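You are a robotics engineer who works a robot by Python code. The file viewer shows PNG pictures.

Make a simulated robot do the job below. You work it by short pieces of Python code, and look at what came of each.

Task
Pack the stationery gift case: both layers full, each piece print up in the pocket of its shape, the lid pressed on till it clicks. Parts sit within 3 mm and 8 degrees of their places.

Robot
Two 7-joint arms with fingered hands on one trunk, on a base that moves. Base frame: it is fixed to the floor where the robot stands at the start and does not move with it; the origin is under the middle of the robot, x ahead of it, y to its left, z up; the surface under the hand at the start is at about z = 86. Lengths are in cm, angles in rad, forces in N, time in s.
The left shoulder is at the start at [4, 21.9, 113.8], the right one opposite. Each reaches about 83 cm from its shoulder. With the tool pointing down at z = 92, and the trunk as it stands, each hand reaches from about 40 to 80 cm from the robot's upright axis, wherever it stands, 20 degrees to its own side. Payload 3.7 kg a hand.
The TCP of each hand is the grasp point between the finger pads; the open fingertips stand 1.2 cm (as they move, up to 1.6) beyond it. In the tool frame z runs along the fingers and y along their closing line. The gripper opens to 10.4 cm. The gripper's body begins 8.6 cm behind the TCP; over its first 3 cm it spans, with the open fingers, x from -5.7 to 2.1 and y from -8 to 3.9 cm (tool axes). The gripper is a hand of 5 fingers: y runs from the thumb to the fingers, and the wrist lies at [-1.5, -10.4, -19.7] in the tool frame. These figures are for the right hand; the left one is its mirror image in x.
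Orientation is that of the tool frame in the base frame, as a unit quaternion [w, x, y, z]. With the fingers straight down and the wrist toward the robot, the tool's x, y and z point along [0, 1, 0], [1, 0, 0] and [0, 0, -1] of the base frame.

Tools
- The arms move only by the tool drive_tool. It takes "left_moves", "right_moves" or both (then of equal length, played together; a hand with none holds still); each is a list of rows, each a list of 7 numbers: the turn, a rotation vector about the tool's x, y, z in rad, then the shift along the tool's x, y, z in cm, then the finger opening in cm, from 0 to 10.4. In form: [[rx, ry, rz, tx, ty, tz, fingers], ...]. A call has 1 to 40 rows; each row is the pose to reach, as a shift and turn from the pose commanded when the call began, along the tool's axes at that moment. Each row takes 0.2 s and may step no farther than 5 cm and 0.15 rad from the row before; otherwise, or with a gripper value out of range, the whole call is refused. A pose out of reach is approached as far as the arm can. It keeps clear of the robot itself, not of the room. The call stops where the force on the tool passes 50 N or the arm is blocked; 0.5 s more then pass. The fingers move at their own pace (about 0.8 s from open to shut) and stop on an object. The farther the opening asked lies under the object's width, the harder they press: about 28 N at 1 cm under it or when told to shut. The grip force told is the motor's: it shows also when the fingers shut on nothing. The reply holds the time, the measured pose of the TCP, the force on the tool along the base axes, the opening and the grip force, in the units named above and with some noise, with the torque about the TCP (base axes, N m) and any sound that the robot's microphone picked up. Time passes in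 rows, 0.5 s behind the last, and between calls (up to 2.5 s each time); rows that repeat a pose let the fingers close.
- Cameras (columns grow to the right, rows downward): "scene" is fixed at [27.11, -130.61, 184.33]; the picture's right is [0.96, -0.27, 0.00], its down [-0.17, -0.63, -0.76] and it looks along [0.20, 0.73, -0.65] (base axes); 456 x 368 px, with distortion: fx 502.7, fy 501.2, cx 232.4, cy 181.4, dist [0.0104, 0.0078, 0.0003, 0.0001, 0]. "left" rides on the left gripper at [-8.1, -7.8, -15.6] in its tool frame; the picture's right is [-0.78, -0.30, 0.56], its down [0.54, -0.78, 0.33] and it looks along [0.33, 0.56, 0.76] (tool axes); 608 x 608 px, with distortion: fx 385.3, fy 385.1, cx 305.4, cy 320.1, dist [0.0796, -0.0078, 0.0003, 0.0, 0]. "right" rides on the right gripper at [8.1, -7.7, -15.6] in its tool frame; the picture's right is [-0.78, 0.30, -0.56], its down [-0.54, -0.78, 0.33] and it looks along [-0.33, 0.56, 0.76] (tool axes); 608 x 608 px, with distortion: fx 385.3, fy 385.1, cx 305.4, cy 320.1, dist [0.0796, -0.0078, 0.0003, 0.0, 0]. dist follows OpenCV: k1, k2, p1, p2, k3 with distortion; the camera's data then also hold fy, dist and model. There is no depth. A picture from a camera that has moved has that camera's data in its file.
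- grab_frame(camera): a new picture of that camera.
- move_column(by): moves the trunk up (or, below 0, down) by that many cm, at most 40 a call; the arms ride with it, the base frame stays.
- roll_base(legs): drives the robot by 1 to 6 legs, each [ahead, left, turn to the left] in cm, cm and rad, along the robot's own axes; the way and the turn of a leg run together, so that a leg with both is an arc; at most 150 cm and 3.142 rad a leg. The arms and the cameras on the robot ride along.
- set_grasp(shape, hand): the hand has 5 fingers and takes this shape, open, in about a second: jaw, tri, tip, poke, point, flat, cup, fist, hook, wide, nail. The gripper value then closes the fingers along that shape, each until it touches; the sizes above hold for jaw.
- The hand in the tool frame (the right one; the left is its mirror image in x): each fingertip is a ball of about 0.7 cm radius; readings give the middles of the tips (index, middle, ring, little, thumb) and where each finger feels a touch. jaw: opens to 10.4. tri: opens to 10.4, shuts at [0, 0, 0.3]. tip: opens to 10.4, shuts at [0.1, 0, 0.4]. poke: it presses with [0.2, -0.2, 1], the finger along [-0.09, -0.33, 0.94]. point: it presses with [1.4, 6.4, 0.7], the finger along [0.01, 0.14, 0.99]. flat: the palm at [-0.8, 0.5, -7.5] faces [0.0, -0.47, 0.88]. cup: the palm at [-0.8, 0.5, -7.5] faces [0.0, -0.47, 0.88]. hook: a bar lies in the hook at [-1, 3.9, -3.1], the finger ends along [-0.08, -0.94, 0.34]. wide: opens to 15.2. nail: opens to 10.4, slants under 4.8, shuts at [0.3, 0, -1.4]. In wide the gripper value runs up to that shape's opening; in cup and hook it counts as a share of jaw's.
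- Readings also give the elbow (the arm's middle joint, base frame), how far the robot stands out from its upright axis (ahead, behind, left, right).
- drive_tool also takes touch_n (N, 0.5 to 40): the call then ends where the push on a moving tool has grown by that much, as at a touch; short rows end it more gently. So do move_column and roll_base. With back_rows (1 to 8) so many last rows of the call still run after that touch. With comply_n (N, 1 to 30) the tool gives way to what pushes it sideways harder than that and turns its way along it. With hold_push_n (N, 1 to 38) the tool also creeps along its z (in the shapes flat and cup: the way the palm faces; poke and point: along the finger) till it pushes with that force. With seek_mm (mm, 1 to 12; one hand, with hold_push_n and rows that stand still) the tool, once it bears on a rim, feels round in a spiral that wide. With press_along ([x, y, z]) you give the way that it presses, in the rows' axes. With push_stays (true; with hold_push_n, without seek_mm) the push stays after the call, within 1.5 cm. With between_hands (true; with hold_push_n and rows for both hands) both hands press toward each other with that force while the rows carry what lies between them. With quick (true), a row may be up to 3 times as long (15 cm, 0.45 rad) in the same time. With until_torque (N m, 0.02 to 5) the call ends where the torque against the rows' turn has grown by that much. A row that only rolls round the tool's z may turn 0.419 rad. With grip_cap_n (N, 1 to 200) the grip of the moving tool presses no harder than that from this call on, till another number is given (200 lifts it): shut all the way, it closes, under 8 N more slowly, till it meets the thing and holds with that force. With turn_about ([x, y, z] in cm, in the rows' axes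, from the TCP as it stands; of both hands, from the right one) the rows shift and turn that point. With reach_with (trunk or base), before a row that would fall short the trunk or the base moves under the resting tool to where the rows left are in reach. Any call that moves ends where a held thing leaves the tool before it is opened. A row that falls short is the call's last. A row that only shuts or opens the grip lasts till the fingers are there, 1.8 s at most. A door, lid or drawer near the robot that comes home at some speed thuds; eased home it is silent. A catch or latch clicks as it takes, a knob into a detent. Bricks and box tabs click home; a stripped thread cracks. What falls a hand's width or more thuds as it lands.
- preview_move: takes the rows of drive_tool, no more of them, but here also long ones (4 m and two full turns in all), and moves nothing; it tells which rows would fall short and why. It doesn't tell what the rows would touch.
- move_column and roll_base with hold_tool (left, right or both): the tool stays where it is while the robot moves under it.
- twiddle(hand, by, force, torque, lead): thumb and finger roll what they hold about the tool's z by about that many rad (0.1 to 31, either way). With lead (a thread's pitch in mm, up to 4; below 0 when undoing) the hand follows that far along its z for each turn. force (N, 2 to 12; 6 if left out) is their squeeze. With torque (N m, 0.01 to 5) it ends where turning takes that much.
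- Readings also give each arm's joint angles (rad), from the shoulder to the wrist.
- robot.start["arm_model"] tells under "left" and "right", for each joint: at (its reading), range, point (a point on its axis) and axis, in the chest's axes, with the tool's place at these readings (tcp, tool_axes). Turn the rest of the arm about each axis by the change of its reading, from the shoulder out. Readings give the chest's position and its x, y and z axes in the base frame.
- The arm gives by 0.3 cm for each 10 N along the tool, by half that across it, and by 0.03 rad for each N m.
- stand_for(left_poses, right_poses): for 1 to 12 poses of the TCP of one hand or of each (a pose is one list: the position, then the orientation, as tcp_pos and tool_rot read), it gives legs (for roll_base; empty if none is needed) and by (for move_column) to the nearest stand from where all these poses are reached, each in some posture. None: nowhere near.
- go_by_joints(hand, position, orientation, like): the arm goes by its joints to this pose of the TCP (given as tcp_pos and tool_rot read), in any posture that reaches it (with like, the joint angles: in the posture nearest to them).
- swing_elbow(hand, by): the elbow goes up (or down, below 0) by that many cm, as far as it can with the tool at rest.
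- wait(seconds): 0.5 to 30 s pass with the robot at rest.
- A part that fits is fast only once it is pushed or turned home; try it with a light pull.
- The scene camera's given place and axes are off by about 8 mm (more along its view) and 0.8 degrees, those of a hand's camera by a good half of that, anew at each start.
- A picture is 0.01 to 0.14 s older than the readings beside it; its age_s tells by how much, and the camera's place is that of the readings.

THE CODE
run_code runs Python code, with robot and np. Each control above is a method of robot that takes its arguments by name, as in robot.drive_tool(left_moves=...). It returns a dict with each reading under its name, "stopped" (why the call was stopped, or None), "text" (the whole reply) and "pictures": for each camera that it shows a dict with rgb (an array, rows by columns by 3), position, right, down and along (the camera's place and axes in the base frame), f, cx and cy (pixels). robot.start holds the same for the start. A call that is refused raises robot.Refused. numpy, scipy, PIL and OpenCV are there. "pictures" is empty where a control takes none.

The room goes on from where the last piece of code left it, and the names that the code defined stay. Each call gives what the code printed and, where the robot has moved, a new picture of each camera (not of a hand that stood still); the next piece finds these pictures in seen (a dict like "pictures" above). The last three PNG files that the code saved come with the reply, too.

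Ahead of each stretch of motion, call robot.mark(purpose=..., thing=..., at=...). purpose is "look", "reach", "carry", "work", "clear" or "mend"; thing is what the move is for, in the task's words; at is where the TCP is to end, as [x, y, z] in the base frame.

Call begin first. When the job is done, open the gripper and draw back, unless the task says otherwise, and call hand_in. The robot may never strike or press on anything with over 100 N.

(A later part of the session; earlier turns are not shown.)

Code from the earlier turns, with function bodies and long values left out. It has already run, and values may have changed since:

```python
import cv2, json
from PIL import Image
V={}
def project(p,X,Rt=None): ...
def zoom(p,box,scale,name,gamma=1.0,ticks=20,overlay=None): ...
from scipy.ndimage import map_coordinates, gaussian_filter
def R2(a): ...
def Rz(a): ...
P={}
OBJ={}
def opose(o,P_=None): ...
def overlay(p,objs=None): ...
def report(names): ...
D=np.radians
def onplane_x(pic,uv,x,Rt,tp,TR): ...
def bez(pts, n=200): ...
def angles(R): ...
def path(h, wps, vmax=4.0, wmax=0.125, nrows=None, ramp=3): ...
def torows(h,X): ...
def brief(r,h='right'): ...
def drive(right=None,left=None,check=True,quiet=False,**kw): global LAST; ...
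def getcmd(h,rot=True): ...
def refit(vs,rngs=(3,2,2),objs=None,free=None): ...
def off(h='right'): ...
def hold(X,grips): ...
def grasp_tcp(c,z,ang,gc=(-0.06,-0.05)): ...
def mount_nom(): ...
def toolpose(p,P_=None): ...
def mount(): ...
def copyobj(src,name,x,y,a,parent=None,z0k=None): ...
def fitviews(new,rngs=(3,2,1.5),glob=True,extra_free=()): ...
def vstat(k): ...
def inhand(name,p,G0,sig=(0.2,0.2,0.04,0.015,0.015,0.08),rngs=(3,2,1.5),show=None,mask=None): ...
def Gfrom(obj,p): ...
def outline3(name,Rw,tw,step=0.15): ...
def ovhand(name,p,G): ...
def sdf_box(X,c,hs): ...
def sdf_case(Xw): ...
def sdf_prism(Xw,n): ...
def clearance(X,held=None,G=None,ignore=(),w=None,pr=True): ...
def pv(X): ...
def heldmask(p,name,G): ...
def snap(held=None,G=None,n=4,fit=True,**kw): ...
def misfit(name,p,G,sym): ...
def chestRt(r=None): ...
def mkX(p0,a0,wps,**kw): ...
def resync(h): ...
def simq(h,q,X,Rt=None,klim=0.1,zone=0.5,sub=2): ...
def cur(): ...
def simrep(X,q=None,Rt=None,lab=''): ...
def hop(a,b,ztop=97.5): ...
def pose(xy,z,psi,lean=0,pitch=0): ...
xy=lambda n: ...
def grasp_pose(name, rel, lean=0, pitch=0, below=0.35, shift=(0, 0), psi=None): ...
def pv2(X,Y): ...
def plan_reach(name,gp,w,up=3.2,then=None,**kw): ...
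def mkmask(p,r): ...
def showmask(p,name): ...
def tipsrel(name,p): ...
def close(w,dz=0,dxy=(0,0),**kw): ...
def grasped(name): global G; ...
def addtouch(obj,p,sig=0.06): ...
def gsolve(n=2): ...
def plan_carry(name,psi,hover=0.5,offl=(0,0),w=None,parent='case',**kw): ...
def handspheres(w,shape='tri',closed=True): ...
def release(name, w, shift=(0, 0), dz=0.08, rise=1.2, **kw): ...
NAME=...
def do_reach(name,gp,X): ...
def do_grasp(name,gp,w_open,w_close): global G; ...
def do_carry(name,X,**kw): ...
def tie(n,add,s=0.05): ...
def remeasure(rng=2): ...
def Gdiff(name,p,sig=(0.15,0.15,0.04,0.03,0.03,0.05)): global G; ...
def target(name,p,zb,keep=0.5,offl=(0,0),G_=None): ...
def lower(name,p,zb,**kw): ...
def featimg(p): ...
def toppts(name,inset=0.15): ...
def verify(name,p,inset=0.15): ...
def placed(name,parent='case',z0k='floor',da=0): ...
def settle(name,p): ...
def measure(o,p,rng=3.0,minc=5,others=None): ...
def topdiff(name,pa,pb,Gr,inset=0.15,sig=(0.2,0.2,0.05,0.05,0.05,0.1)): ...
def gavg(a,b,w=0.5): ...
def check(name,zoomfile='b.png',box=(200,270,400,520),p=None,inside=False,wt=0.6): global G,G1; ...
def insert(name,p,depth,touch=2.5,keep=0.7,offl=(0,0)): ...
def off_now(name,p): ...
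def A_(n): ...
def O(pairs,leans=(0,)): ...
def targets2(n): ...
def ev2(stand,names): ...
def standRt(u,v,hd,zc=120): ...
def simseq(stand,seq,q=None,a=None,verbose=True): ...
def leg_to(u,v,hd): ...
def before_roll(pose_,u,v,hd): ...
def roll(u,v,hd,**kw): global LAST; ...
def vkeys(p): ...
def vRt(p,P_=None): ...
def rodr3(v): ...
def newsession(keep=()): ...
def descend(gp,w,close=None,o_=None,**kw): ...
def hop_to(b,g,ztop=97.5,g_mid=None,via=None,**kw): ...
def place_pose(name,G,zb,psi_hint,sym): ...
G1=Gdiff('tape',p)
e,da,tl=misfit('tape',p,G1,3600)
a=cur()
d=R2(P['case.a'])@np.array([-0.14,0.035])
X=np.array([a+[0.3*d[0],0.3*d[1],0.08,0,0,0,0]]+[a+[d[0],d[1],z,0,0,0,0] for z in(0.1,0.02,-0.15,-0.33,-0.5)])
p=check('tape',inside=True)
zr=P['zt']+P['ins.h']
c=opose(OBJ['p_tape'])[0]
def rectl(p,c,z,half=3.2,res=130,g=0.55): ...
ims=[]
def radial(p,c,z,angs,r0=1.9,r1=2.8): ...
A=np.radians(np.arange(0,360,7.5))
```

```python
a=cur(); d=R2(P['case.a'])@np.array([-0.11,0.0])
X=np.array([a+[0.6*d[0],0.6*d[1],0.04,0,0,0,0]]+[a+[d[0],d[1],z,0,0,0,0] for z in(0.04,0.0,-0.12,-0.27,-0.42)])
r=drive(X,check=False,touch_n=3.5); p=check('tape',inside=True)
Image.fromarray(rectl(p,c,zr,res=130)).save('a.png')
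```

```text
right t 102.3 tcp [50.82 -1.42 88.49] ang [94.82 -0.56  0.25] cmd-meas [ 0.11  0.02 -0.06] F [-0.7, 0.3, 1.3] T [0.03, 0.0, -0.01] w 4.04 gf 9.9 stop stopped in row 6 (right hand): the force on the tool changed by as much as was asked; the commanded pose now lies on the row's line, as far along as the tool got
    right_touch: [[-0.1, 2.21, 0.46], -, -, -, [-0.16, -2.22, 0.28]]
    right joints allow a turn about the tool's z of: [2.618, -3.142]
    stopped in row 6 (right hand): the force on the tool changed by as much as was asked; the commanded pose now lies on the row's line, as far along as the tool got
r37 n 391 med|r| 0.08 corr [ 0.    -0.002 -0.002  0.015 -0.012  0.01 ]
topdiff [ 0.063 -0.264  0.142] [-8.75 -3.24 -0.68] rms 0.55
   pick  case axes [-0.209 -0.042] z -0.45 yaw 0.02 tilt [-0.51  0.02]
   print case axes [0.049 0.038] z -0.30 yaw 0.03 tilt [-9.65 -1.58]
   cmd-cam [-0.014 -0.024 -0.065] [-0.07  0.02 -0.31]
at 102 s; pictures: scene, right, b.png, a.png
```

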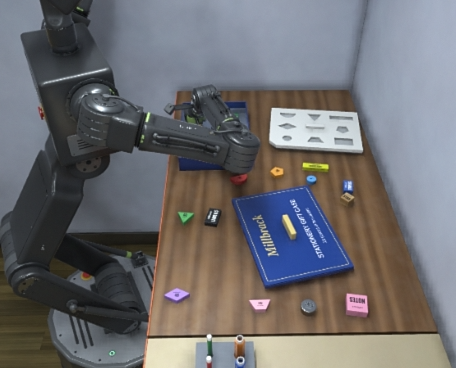

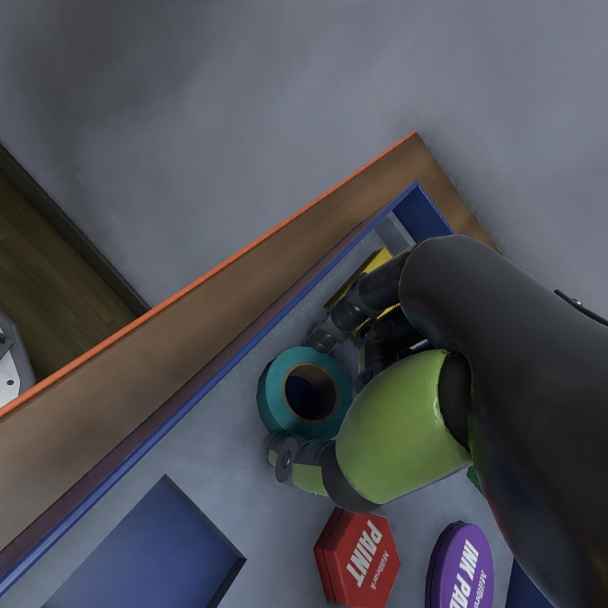

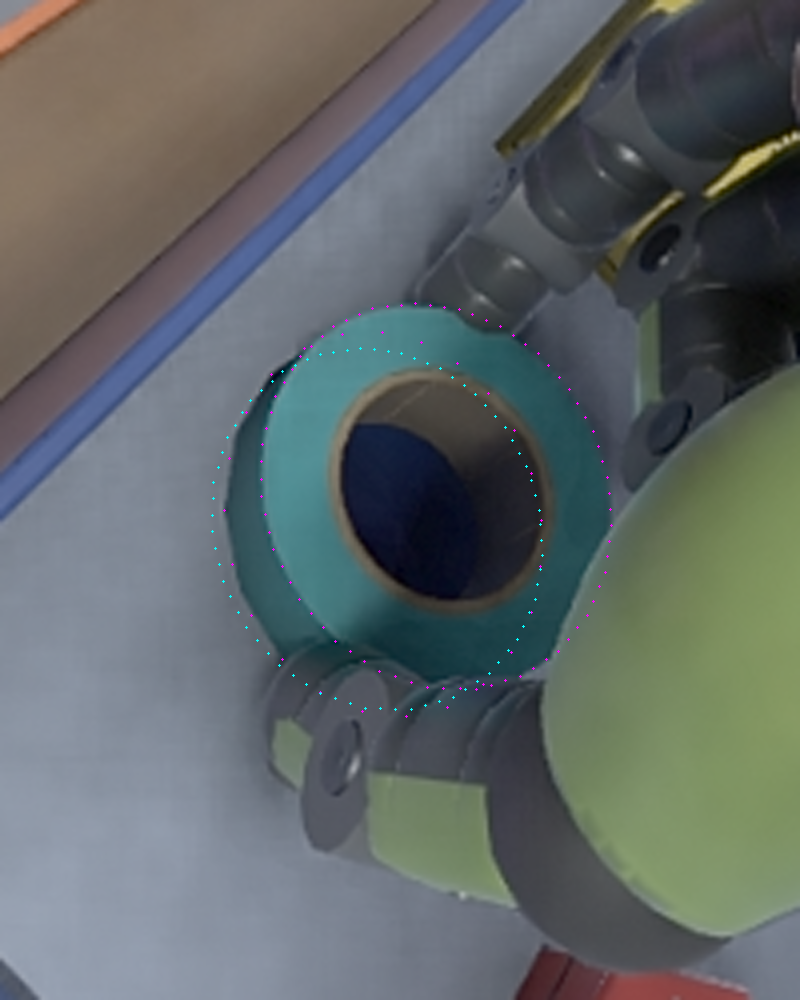

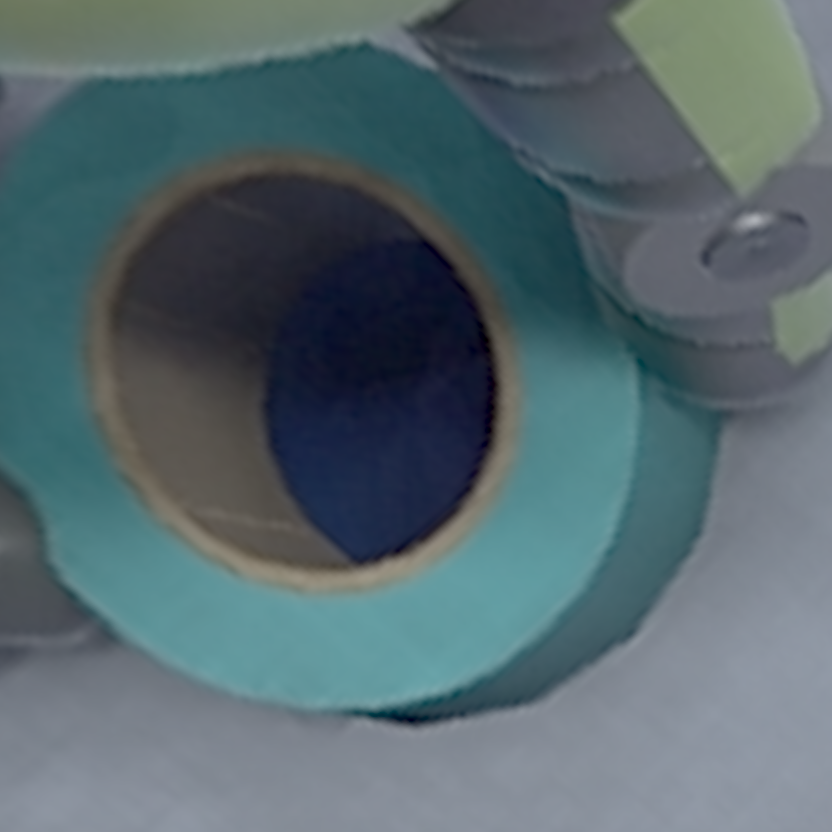

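```python
r=release('tape',5.1,shift=(0.0,0.0),dz=0.03,rise=2.0)
p=snap(); 
Image.fromarray(rectl(p,c,zr,res=110)).save('a.png')
zoom(p,(180,270,400,520),4,'b.png',0.6,0,overlay(p,['tape@','p_tape']));
```

```text
right t 104.1 tcp [50.91 -1.35 90.48] ang [94.82 -0.56  0.25] cmd-meas [ 0.02 -0.05 -0.02] F [-0.8, 0.0, 0.1] T [0.01, -0.01, -0.02] w 5.1 gf 0.1 stop None
    right joints allow a turn about the tool's z of: [2.618, -3.142]
r38 n 415 med|r| 0.11 corr [-0.001 -0.002 -0.001 -0.051  0.014 -0.004]
at 104 s; pictures: scene, right, a.png, b.png
```

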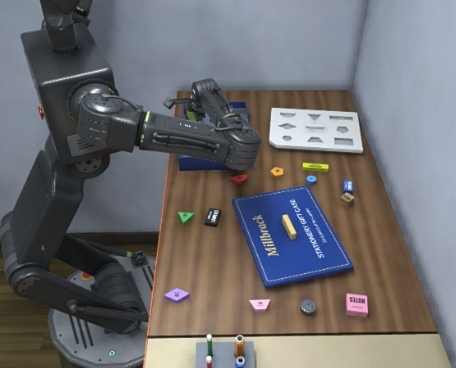

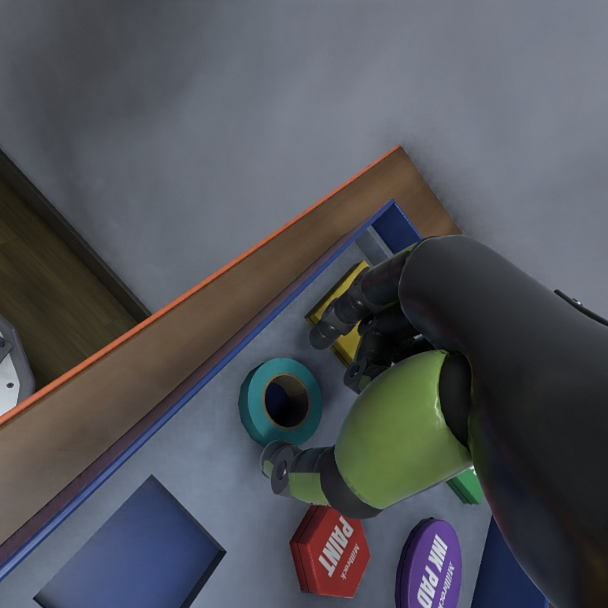

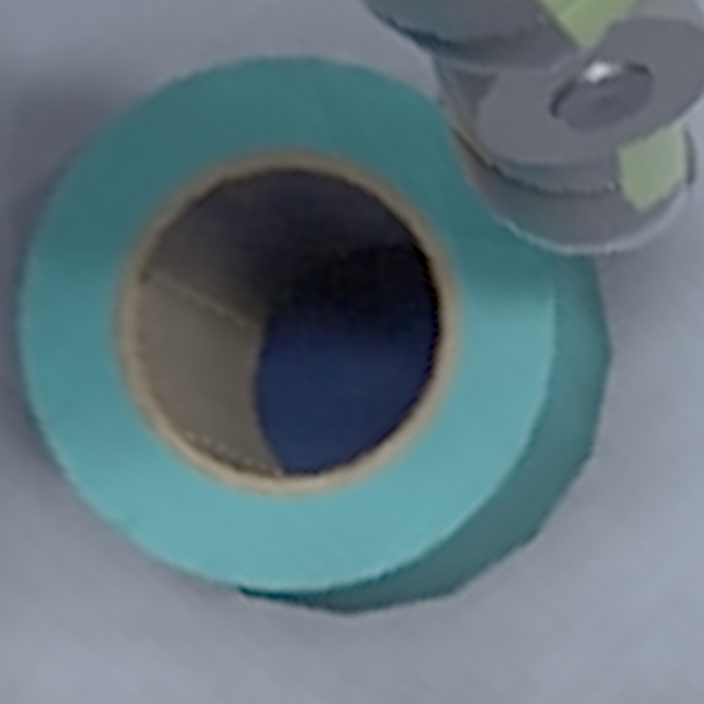

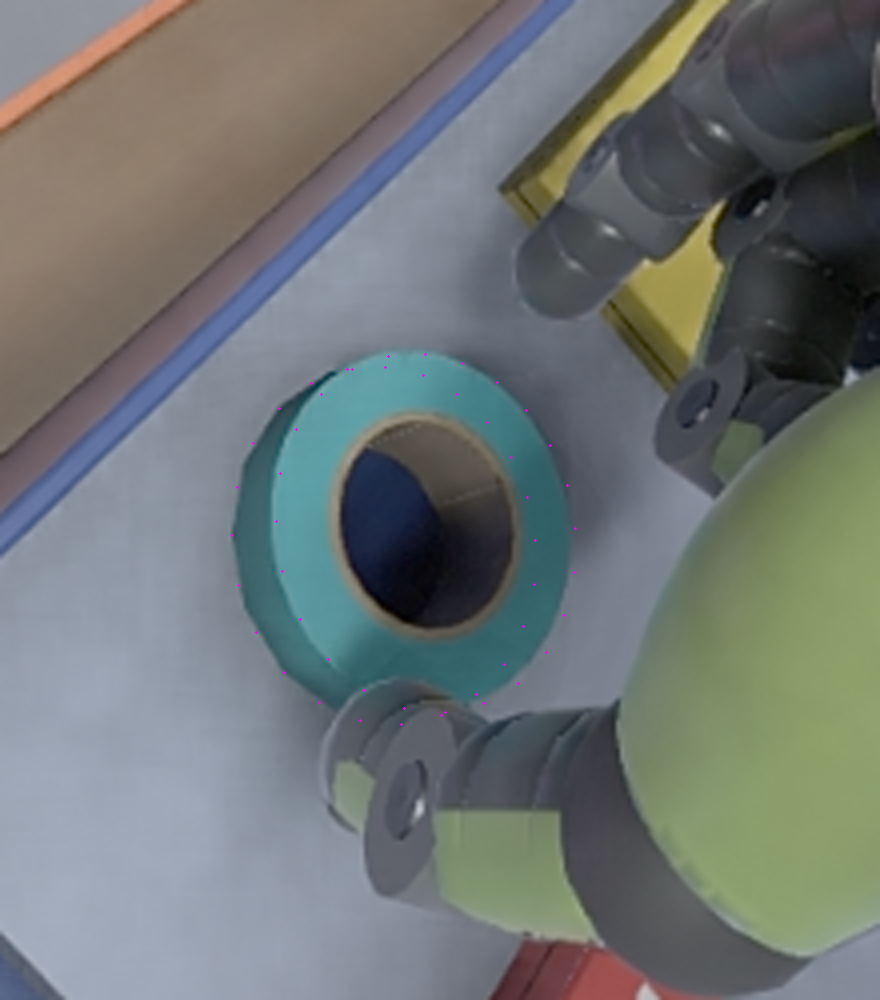

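```python
d,a0=verify('tape',p)
tp,TR=toolpose(p); Gs=(TR.T@Rz(0),TR.T@(np.r_[c,P['zt']+P['floor']]-tp)); OBJ['tape']['bottom']=False
Gq,m=inhand('tape',p,Gs,sig=(0.3,0.3,0.3,0.2,0.2,0.01),mask=p['hmask']); OBJ['tape']['bottom']=True
OBJ['tape@']['skip']=False; fitviews([p['name']],(1.5,1.2)); report(['tape@'])
gp=grasp_pose('staples',90,5,0,below=0.36); print(gp[:3],np.degrees(gp[3:]))
X=plan_reach('staples',gp,3.9,then=pose(xy('p_staples'),88.5,76.4,5),ztop=97.5); print(len(X))
```

```text
verify tape xyz [0.03 0.12 0.02] tilt,yaw [ 0.7 -1.6 -4.9] rms 0.41
inhand tape d [-0.083  0.01  -0.019] [ 0.08  0.1  -0.01] n 76 med 0.09
tape@      x -6.68 y -0.04 a -0.0 h 1.76 dims [4.58]
[ 88.805 -36.194  87.606] [-24.642   5.      0.   ]
clear [('staples', (0.62, 22.0, [0.0, -2.6, 0.3])), ('tape@', (1.32, 0.0, [0.0, 3.2, 0.4])), ('case', (1.39, 0.0, [0.2, 4.1, -1.4]))]
reach end q [ 1.31  0.71 -1.43  1.09  0.86 -1.06  1.18] elbow [ 52. -48. 114.] lowest [ 54. -41. 113.] margin 0.48 j4 row 4 q2max 0.91 err 0.00
carry end q [ 1.24  0.41 -1.55  1.7   1.24 -0.85  0.17] elbow [ 54. -39. 111.] lowest [ 54. -39. 111.] margin 0.68 j4 row 12 q2max 0.84 err 0.00
preview every row is in reach
21
at 104 s; pictures: scene
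```

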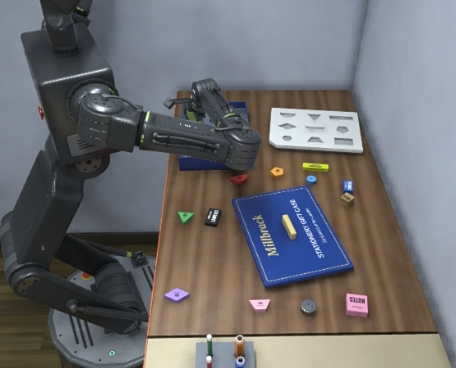

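```python
import inspect
gp=grasp_pose('staples',90,5,0,below=0.36)
X=plan_reach('staples',gp,3.9,then=pose(xy('p_staples'),88.6,76.4,5))
p=do_reach('staples',gp,X)
```

```text
clear [('staples', (0.62, 22.0, [0.0, -2.6, 0.3])), ('tape@', (1.32, 0.0, [0.0, 3.2, 0.4])), ('case', (1.39, 0.0, [0.2, 4.1, -1.4]))]
reach end q [ 1.31  0.71 -1.43  1.09  0.86 -1.06  1.18] elbow [ 52. -48. 114.] lowest [ 54. -41. 113.] margin 0.48 j4 row 4 q2max 0.91 err 0.00
carry end q [ 1.25  0.41 -1.55  1.71  1.24 -0.85  0.17] elbow [ 54. -39. 111.] lowest [ 54. -39. 111.] margin 0.68 j4 row 12 q2max 0.84 err 0.00
preview every row is in reach
right t 109.5 tcp [ 88.83 -36.29  90.77] ang [-24.43   4.93  -0.18] cmd-meas [-0.02  0.1   0.04] F [-0.6, 0.4, 0.7] T [0.02, -0.02, 0.01] w 3.99 gf 0.0 stop None
    right joints allow a turn about the tool's z of: [0.873, -1.222]
[1.306, 0.707, -1.422, 1.105, 0.843, -1.072, 1.189] [51.86, -48.38, 114.41]
r39 n 166 med|r| 0.11 corr [ 0.001 -0.001  0.001 -0.042 -0.087 -0.085]
staples    x 88.75 y -36.16 a -114.6 h 1.48 dims [4.32 2.55]
at 110 s; pictures: scene, right, a.png
```

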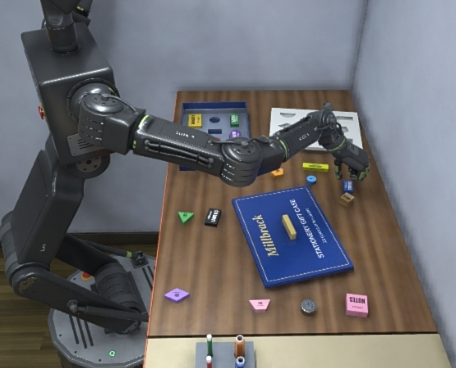

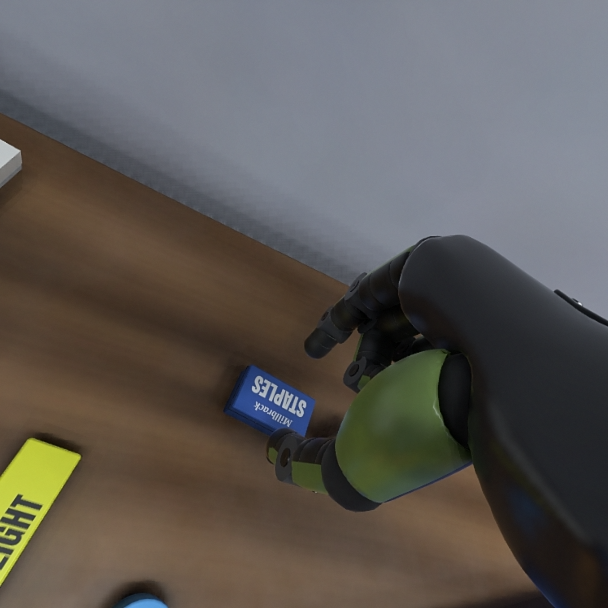

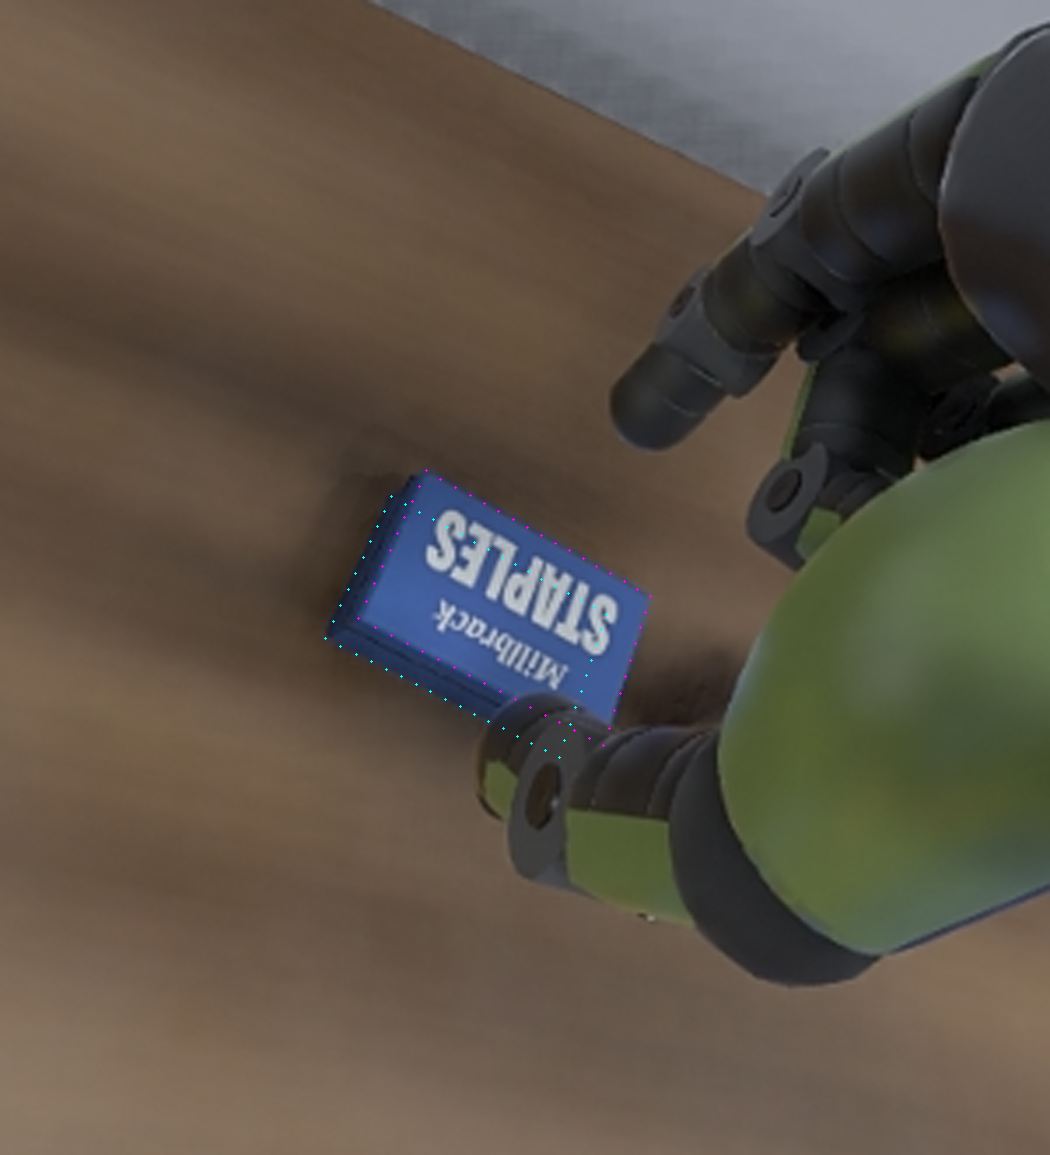

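```python
gp=grasp_pose('staples',90,5,0,below=0.36)
pg=do_grasp('staples',gp,3.7,1.4)
X=plan_carry('staples',76,hover=0.5,w=2.4)
```

```text
right t 112.0 tcp [ 88.72 -36.11  87.46] ang [-24.43   4.93  -0.18] cmd-meas [ 0.06 -0.1   0.09] F [0.2, 1.1, 0.5] T [0.01, 0.02, -0.01] w 2.44 gf 10.2 stop None
    right_mean force: [0.03, -0.04, 0.23]
    right_touch: [[0.13, 1.19, 0.4], -, -, -, [0.0, -1.4, 0.24]]
    right joints allow a turn about the tool's z of: [0.873, -1.222]
r40 n 134 med|r| 0.12 corr [ 0.    -0.     0.    -0.016 -0.034  0.018]
staples    x 88.74 y -36.16 a -114.6 h 1.48 dims [4.33 2.55]
staples_g  x 88.61 y -36.01 a -113.2 h 1.48 dims [4.33 2.55]
G [-0.145 -0.084  1.516] tips [[-0.11, 1.8, -0.42], [1.35, -0.35, 5.1], [0.03, -1.82, -0.15]]
touch res [0.   0.04]
target [58.571  0.395 89.187] [75.213  4.986 -0.031] 18
clear [('stamp', (1.15, 1.2, 'piece')), ('hex@', (1.69, 18.0, [0.0, -2.4, -0.5]))]
seated: clear [('hex@', (1.25, 1.0, [0.0, -2.9, -1.4]))]
carry end q [ 1.24  0.41 -1.54  1.72  1.22 -0.87  0.21] elbow [ 54. -39. 111.] lowest [ 54. -39. 111.] margin 0.67 j4 row 12 q2max 0.83 err 0.00
preview every row is in reach
at 112 s; pictures: scene, right, a.png
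```

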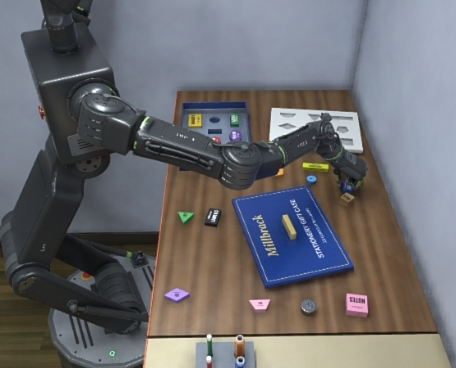

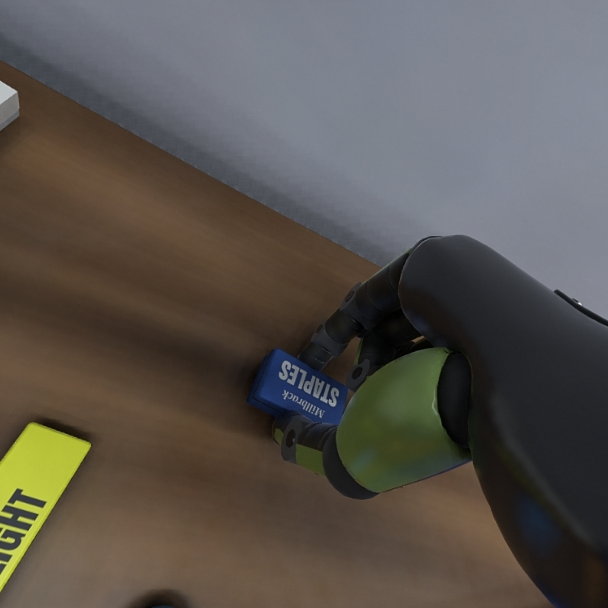

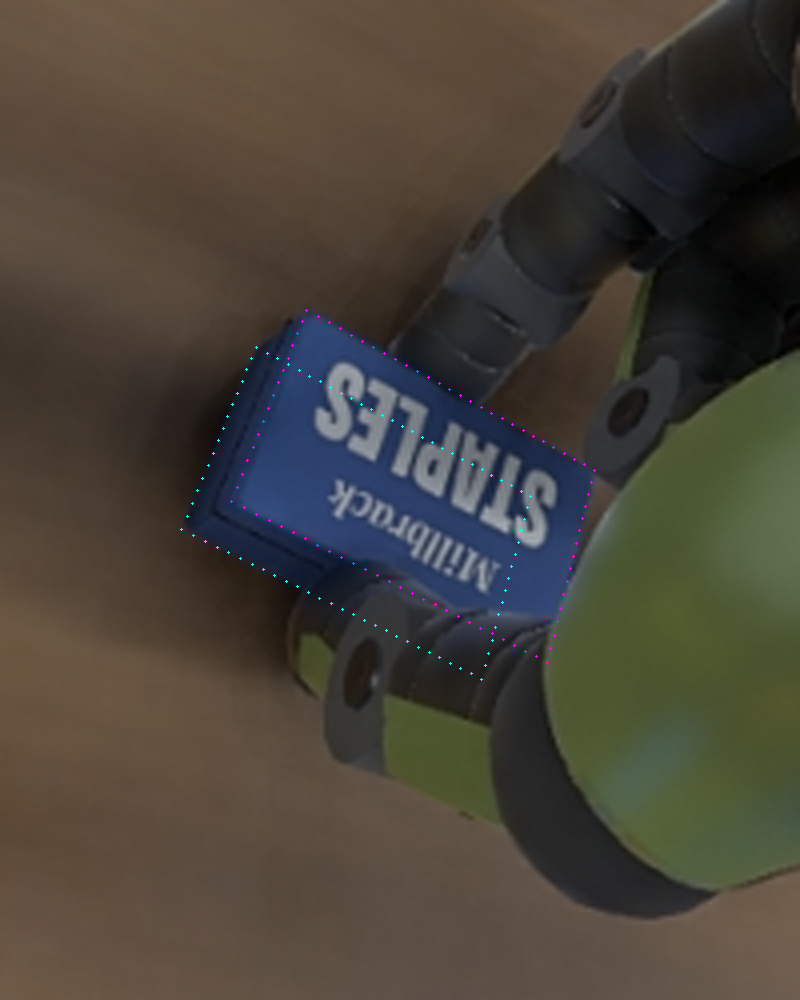

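```python
p=do_carry('staples',X)
```

```text
right t 116.1 tcp [58.66  0.59 89.03] ang [75.17  5.22 -0.13] cmd-meas [-0.09 -0.19  0.16] F [-0.2, 0.3, -0.3] T [0.05, 0.01, 0.0] w 2.29 gf 9.5 stop None
    right_touch: [[0.12, 1.14, 0.43], -, -, -, [0.11, -1.43, 0.28]]
    right joints allow a turn about the tool's z of: [2.967, -2.618]
[1.248, 0.401, -1.536, 1.714, 1.22, -0.871, 0.216] [54.56, -39.38, 110.62]
r41 n 606 med|r| 0.20 corr [-0.     0.001 -0.001  0.082  0.126  0.074]
topdiff [-0.048  0.024 -0.024] [ 0.35  0.36 -0.44] rms 0.18
inhand staples d [0.011 0.    0.002] [ 0.16 -0.67 -0.34] n 76 med 0.10
inhand staples d [-0.053  0.029  0.009] [ 1.22  0.07 -0.81] n 85 med 0.10
   pick  case axes [0.041 0.196] z 0.46 yaw 0.03 tilt [ 0.14 -0.1 ]
   print case axes [-0.007  0.22 ] z 0.44 yaw -0.41 tilt [ 0.41 -0.52]
   edge  case axes [-0.022  0.225] z 0.47 yaw -0.42 tilt [ 0.6  -1.31]
   cmd-cam [-0.066 -0.19   0.037] [-0.04 -0.16  0.06]
p_staples  x -0.00 y 3.34 a -0.0 h 1.10 dims [4.59 2.79]
at 116 s; pictures: scene, right, b.png
```

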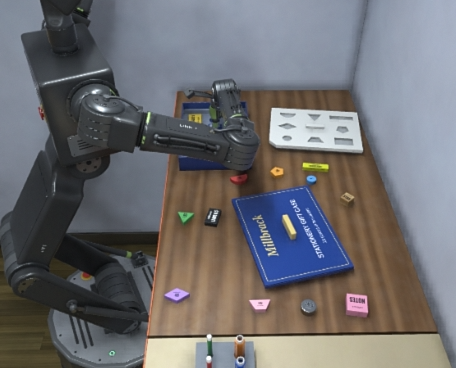

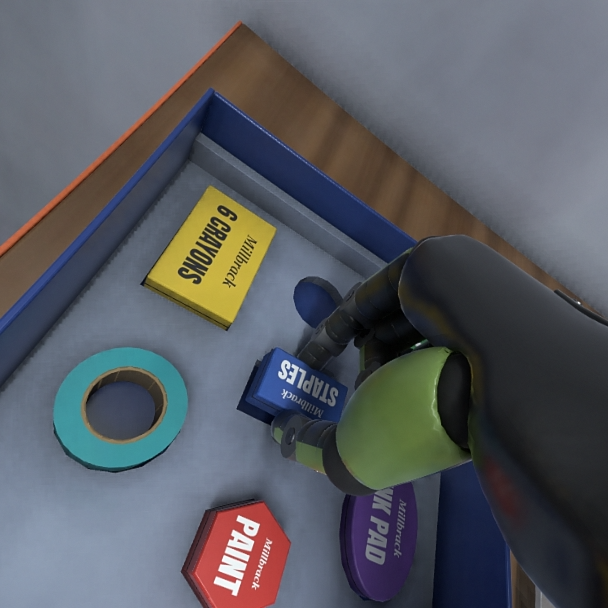

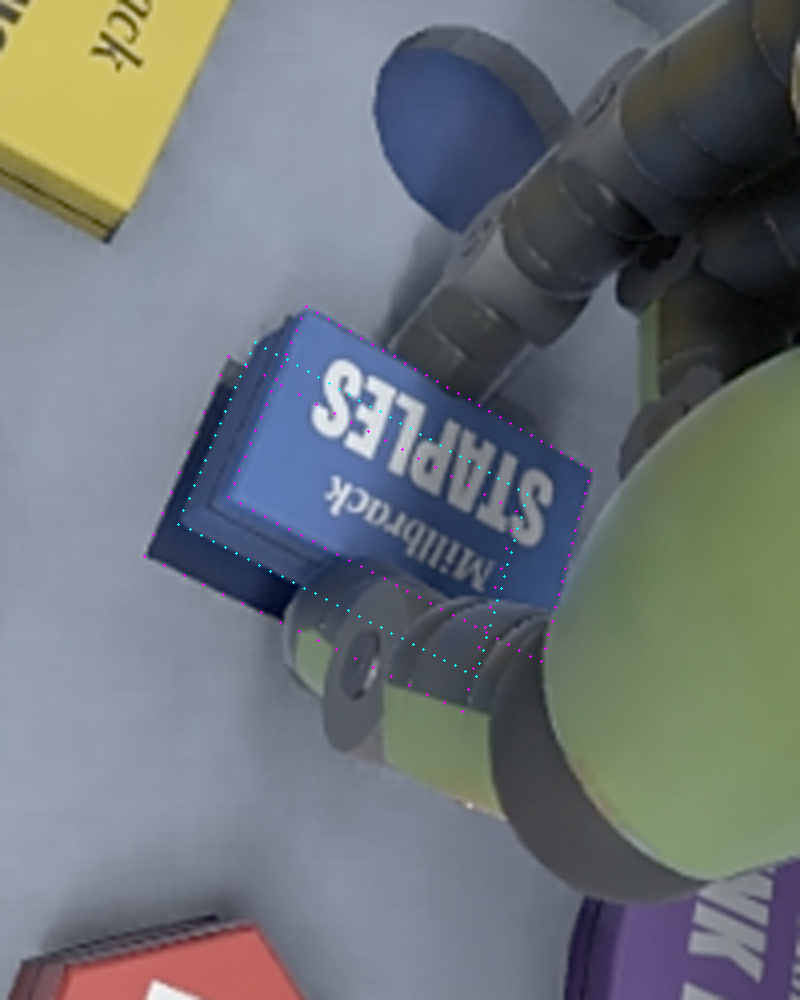

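```python
lower('staples',p,0.22,keep=0.5); p=check('staples')
```

```text
to [58.551  0.293 88.936] [75.619  4.469  0.598]
right t 117.7 tcp [58.48  0.28 88.9 ] ang [75.49  4.81  0.38] cmd-meas [0.07 0.01 0.04] F [-0.2, -0.5, -0.8] T [0.02, -0.01, 0.02] w 2.15 gf 10.7 stop None
    right_touch: [[-0.04, 1.3, 0.39], -, -, -, [0.2, -1.25, 0.32]]
    right joints allow a turn about the tool's z of: [2.967, -2.618]
r42 n 543 med|r| 0.18 corr [-0.     0.001 -0.001  0.017 -0.036 -0.021]
topdiff [-0.057  0.059 -0.01 ] [-1.28  0.57 -2.99] rms 0.18
inhand staples d [0.011 0.    0.002] [ 0.21 -0.67 -0.35] n 74 med 0.09
inhand staples d [-0.044  0.071  0.001] [ 2.61 -0.06 -2.2 ] n 77 med 0.13
   pick  case axes [-0.004 -0.113] z 0.23 yaw 0.45 tilt [-0.2  0.5]
   print case axes [-0.061 -0.054] z 0.22 yaw -2.56 tilt [0.67 1.59]
   edge  case axes [-0.059 -0.043] z 0.23 yaw -1.37 tilt [-0.21 -1.98]
   cmd-cam [ 0.042 -0.016  0.021] [-0.01 -0.2   0.19]
at 118 s; pictures: scene, b.png
```

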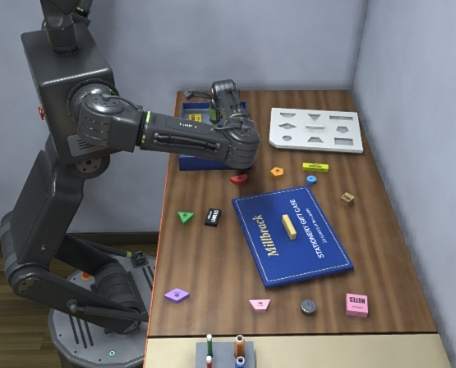

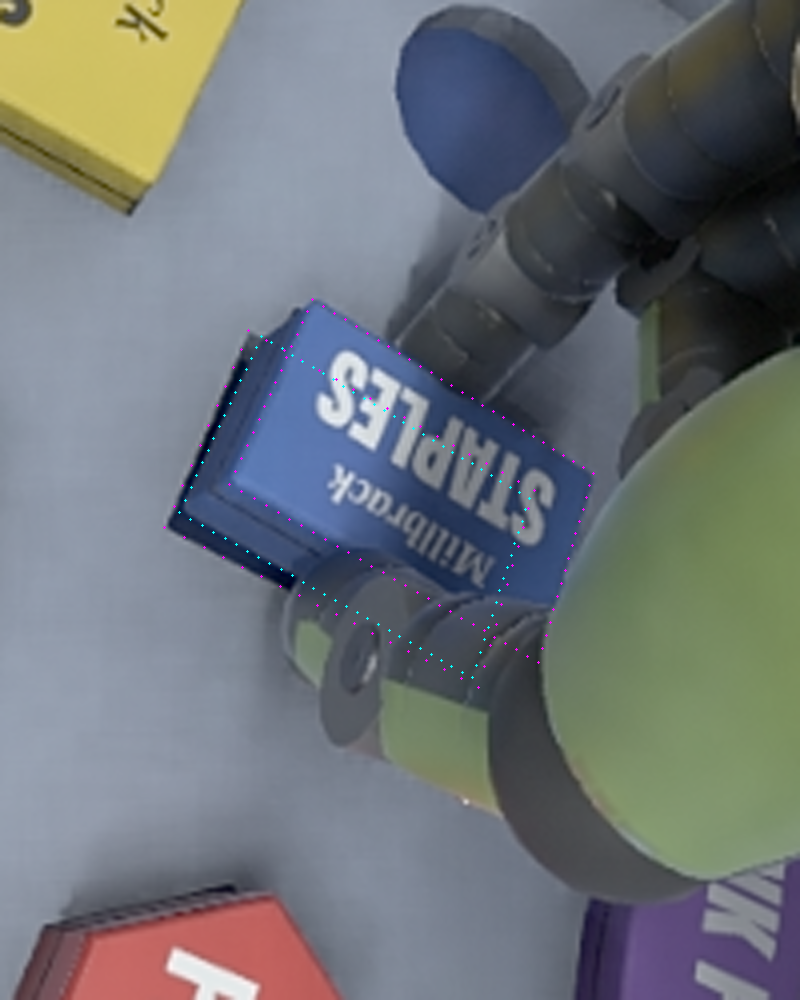

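```python
insert('staples',p,0.36,keep=0.6); p=check('staples',inside=True)
```

```text
shift [0.045 0.037] [ 2.11 -0.12 -0.37] down 0.59
right t 119.0 tcp [58.57  0.41 88.46] ang [77.57  4.46  0.37] cmd-meas [ 0.03 -0.08 -0.12] F [-1.0, 0.3, 2.2] T [0.04, -0.04, 0.03] w 2.17 gf 10.0 stop None
    right_touch: [[-0.01, 1.35, 0.52], -, -, -, [-0.02, -1.3, 0.28]]
    right joints allow a turn about the tool's z of: [2.967, -2.443]
r43 n 479 med|r| 0.16 corr [-0.001  0.    -0.001  0.064  0.129 -0.075]
topdiff [0.066 0.04  0.006] [-1.4  -4.26 -1.61] rms 0.19
   pick  case axes [ 0.045 -0.024] z -0.18 yaw 2.46 tilt [-0.63  0.6 ]
   print case axes [0.11  0.019] z -0.18 yaw 0.92 tilt [-4.5   2.85]
   cmd-cam [ 0.043 -0.071 -0.156] [ 0.1  0.1 -0.2]
at 119 s; pictures: scene, right, b.png
```

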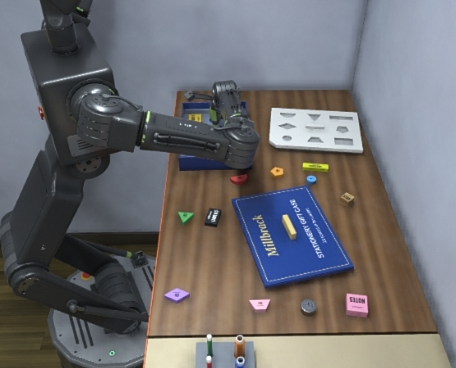

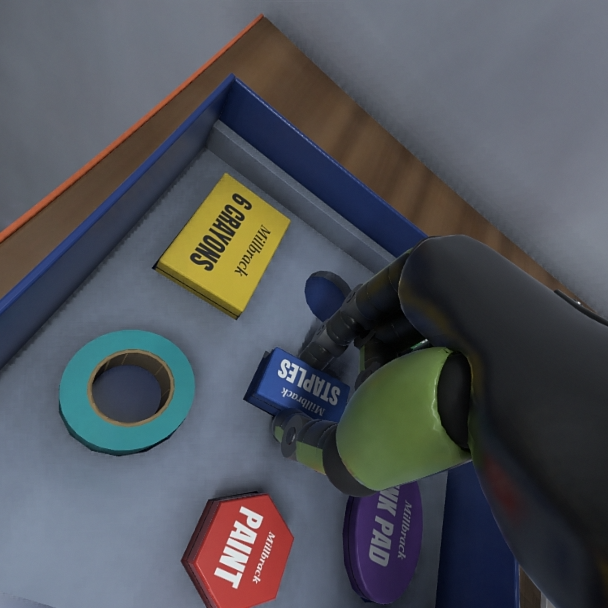

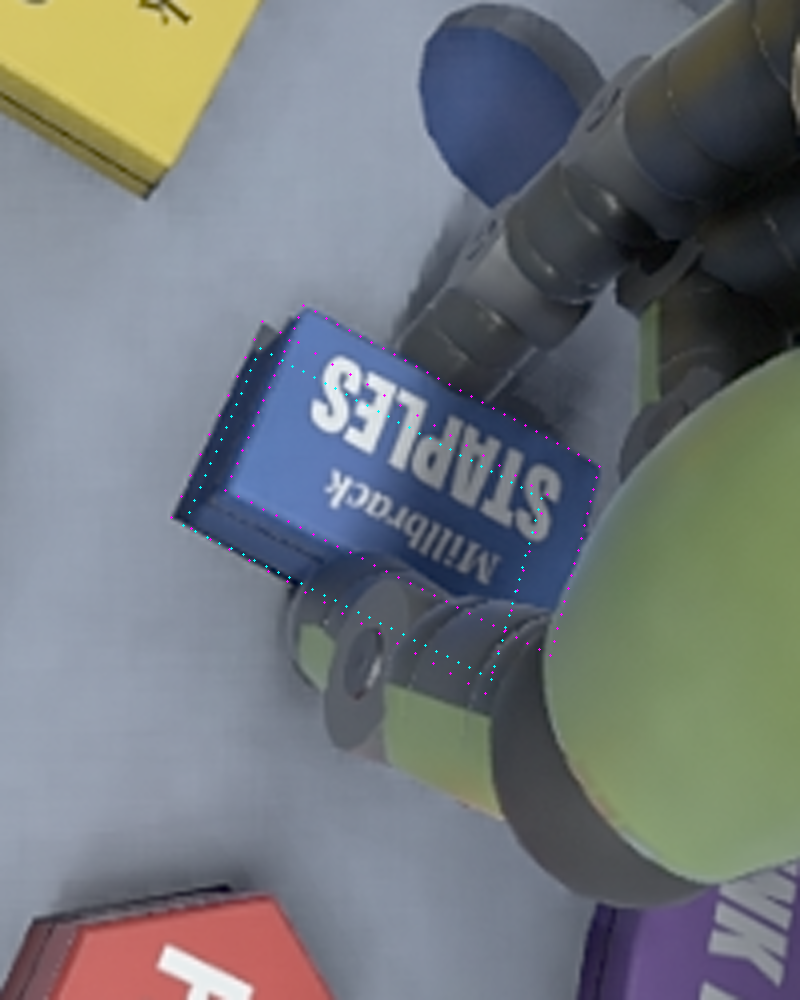

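```python
a=cur(); b=a.copy(); b[:2]+=R2(P['case.a'])@np.array([-0.19,-0.02]); b[2]+=0.03; b[3]-=D(0.6)
drive(np.array([(a+b)/2,b]),check=False,touch_n=3); p=check('staples',inside=True)
```

```text
right t 119.7 tcp [58.52  0.39 88.45] ang [77.12  4.24  0.25] cmd-meas [-0.11 -0.03 -0.08] F [-0.2, 1.4, 1.8] T [0.05, 0.0, 0.01] w 2.17 gf 10.1 stop None
    right_touch: [[0.04, 1.35, 0.62], -, -, -, [-0.01, -1.29, 0.25]]
    right joints allow a turn about the tool's z of: [2.967, -2.618]
r44 n 482 med|r| 0.16 corr [ 0.001 -0.002 -0.003 -0.023  0.051  0.017]
topdiff [-0.003  0.043 -0.009] [-1.21  0.02 -1.82] rms 0.18
   pick  case axes [-0.012 -0.053] z -0.23 yaw 2.14 tilt [-0.73  0.57]
   print case axes [-0.016 -0.011] z -0.24 yaw 0.32 tilt [-0.44  1.75]
   cmd-cam [-0.086 -0.035 -0.077] [-0.18  0.19 -0.15]
at 120 s; pictures: scene, b.png
```

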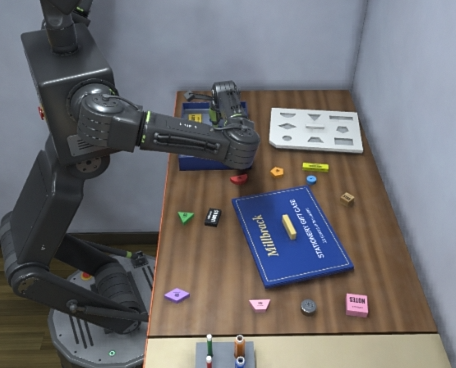

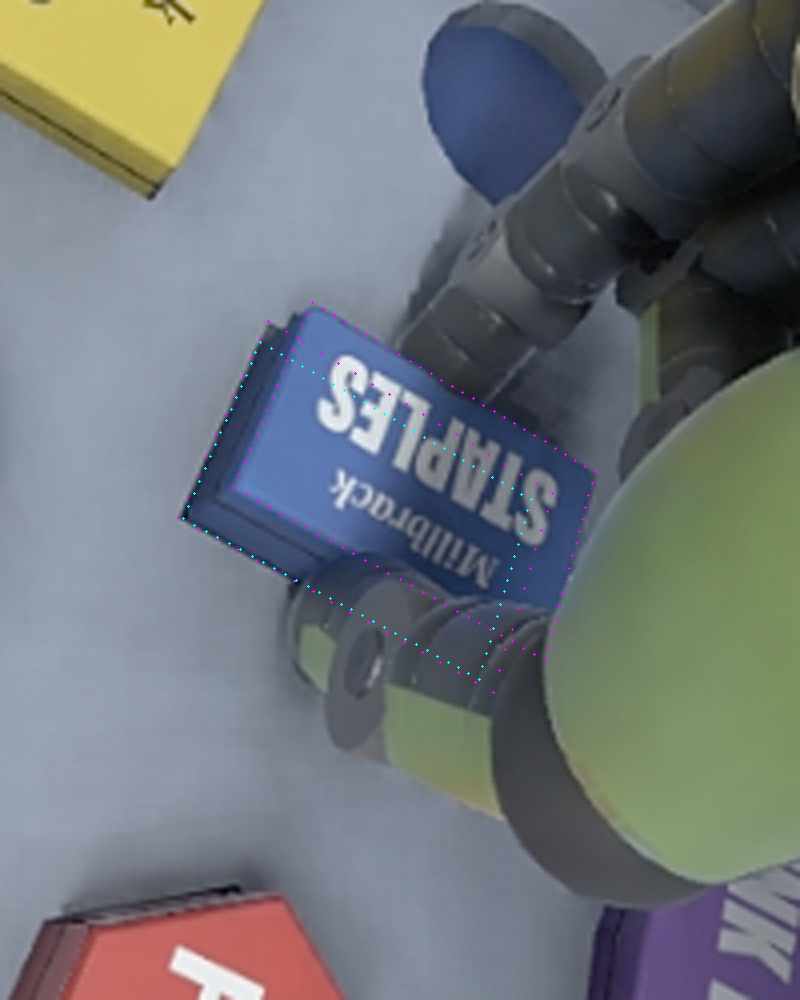

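```python
release('staples',3.1,rise=2.0); p=snap(); settle('staples',p)
for n in ['p_stamp','p_notes','p_sharp']: print(n,xy(n)); report([n])
report(['stamp','notes','sharp'])
```

```text
right t 121.6 tcp [58.4   0.41 90.41] ang [77.    4.34  0.38] cmd-meas [ 0.01 -0.05  0.04] F [-0.3, 0.8, -0.4] T [0.02, 0.02, 0.02] w 3.29 gf 0.1 stop None
    right joints allow a turn about the tool's z of: [2.967, -2.793]
r45 n 560 med|r| 0.18 corr [0.    0.001 0.002 0.008 0.093 0.049]
verify staples xyz [-0.1  -0.12 -0.03] tilt,yaw [-0.5 -0.1  0.4] rms 0.20
staples@   x -0.11 y 3.21 a -0.0 h 1.48 dims [4.33 2.55]
p_staples  x -0.00 y 3.34 a -0.0 h 1.10 dims [4.59 2.79]
p_stamp [ 55.365 -12.675]
p_stamp    x -0.00 y -10.05 a 0.0 h 1.10 dims [2.99 2.99]
p_notes [ 49.224 -10.028]
p_notes    x -6.60 y -8.93 a -0.0 h 1.10 dims [4.8  4.79]
p_sharp [60.124  6.841]
p_sharp    x -0.00 y 10.04 a -0.0 h 1.10 dims [3.65]
stamp      x 85.99 y -41.07 a 28.0 h 2.13 dims [2.78 2.81]
notes      x 73.06 y -73.65 a -24.1 h 1.81 dims [4.64 4.56]
sharp      x 62.20 y -71.23 a -0.0 h 1.68 dims [3.48]
at 122 s; pictures: scene, right, b.png
```

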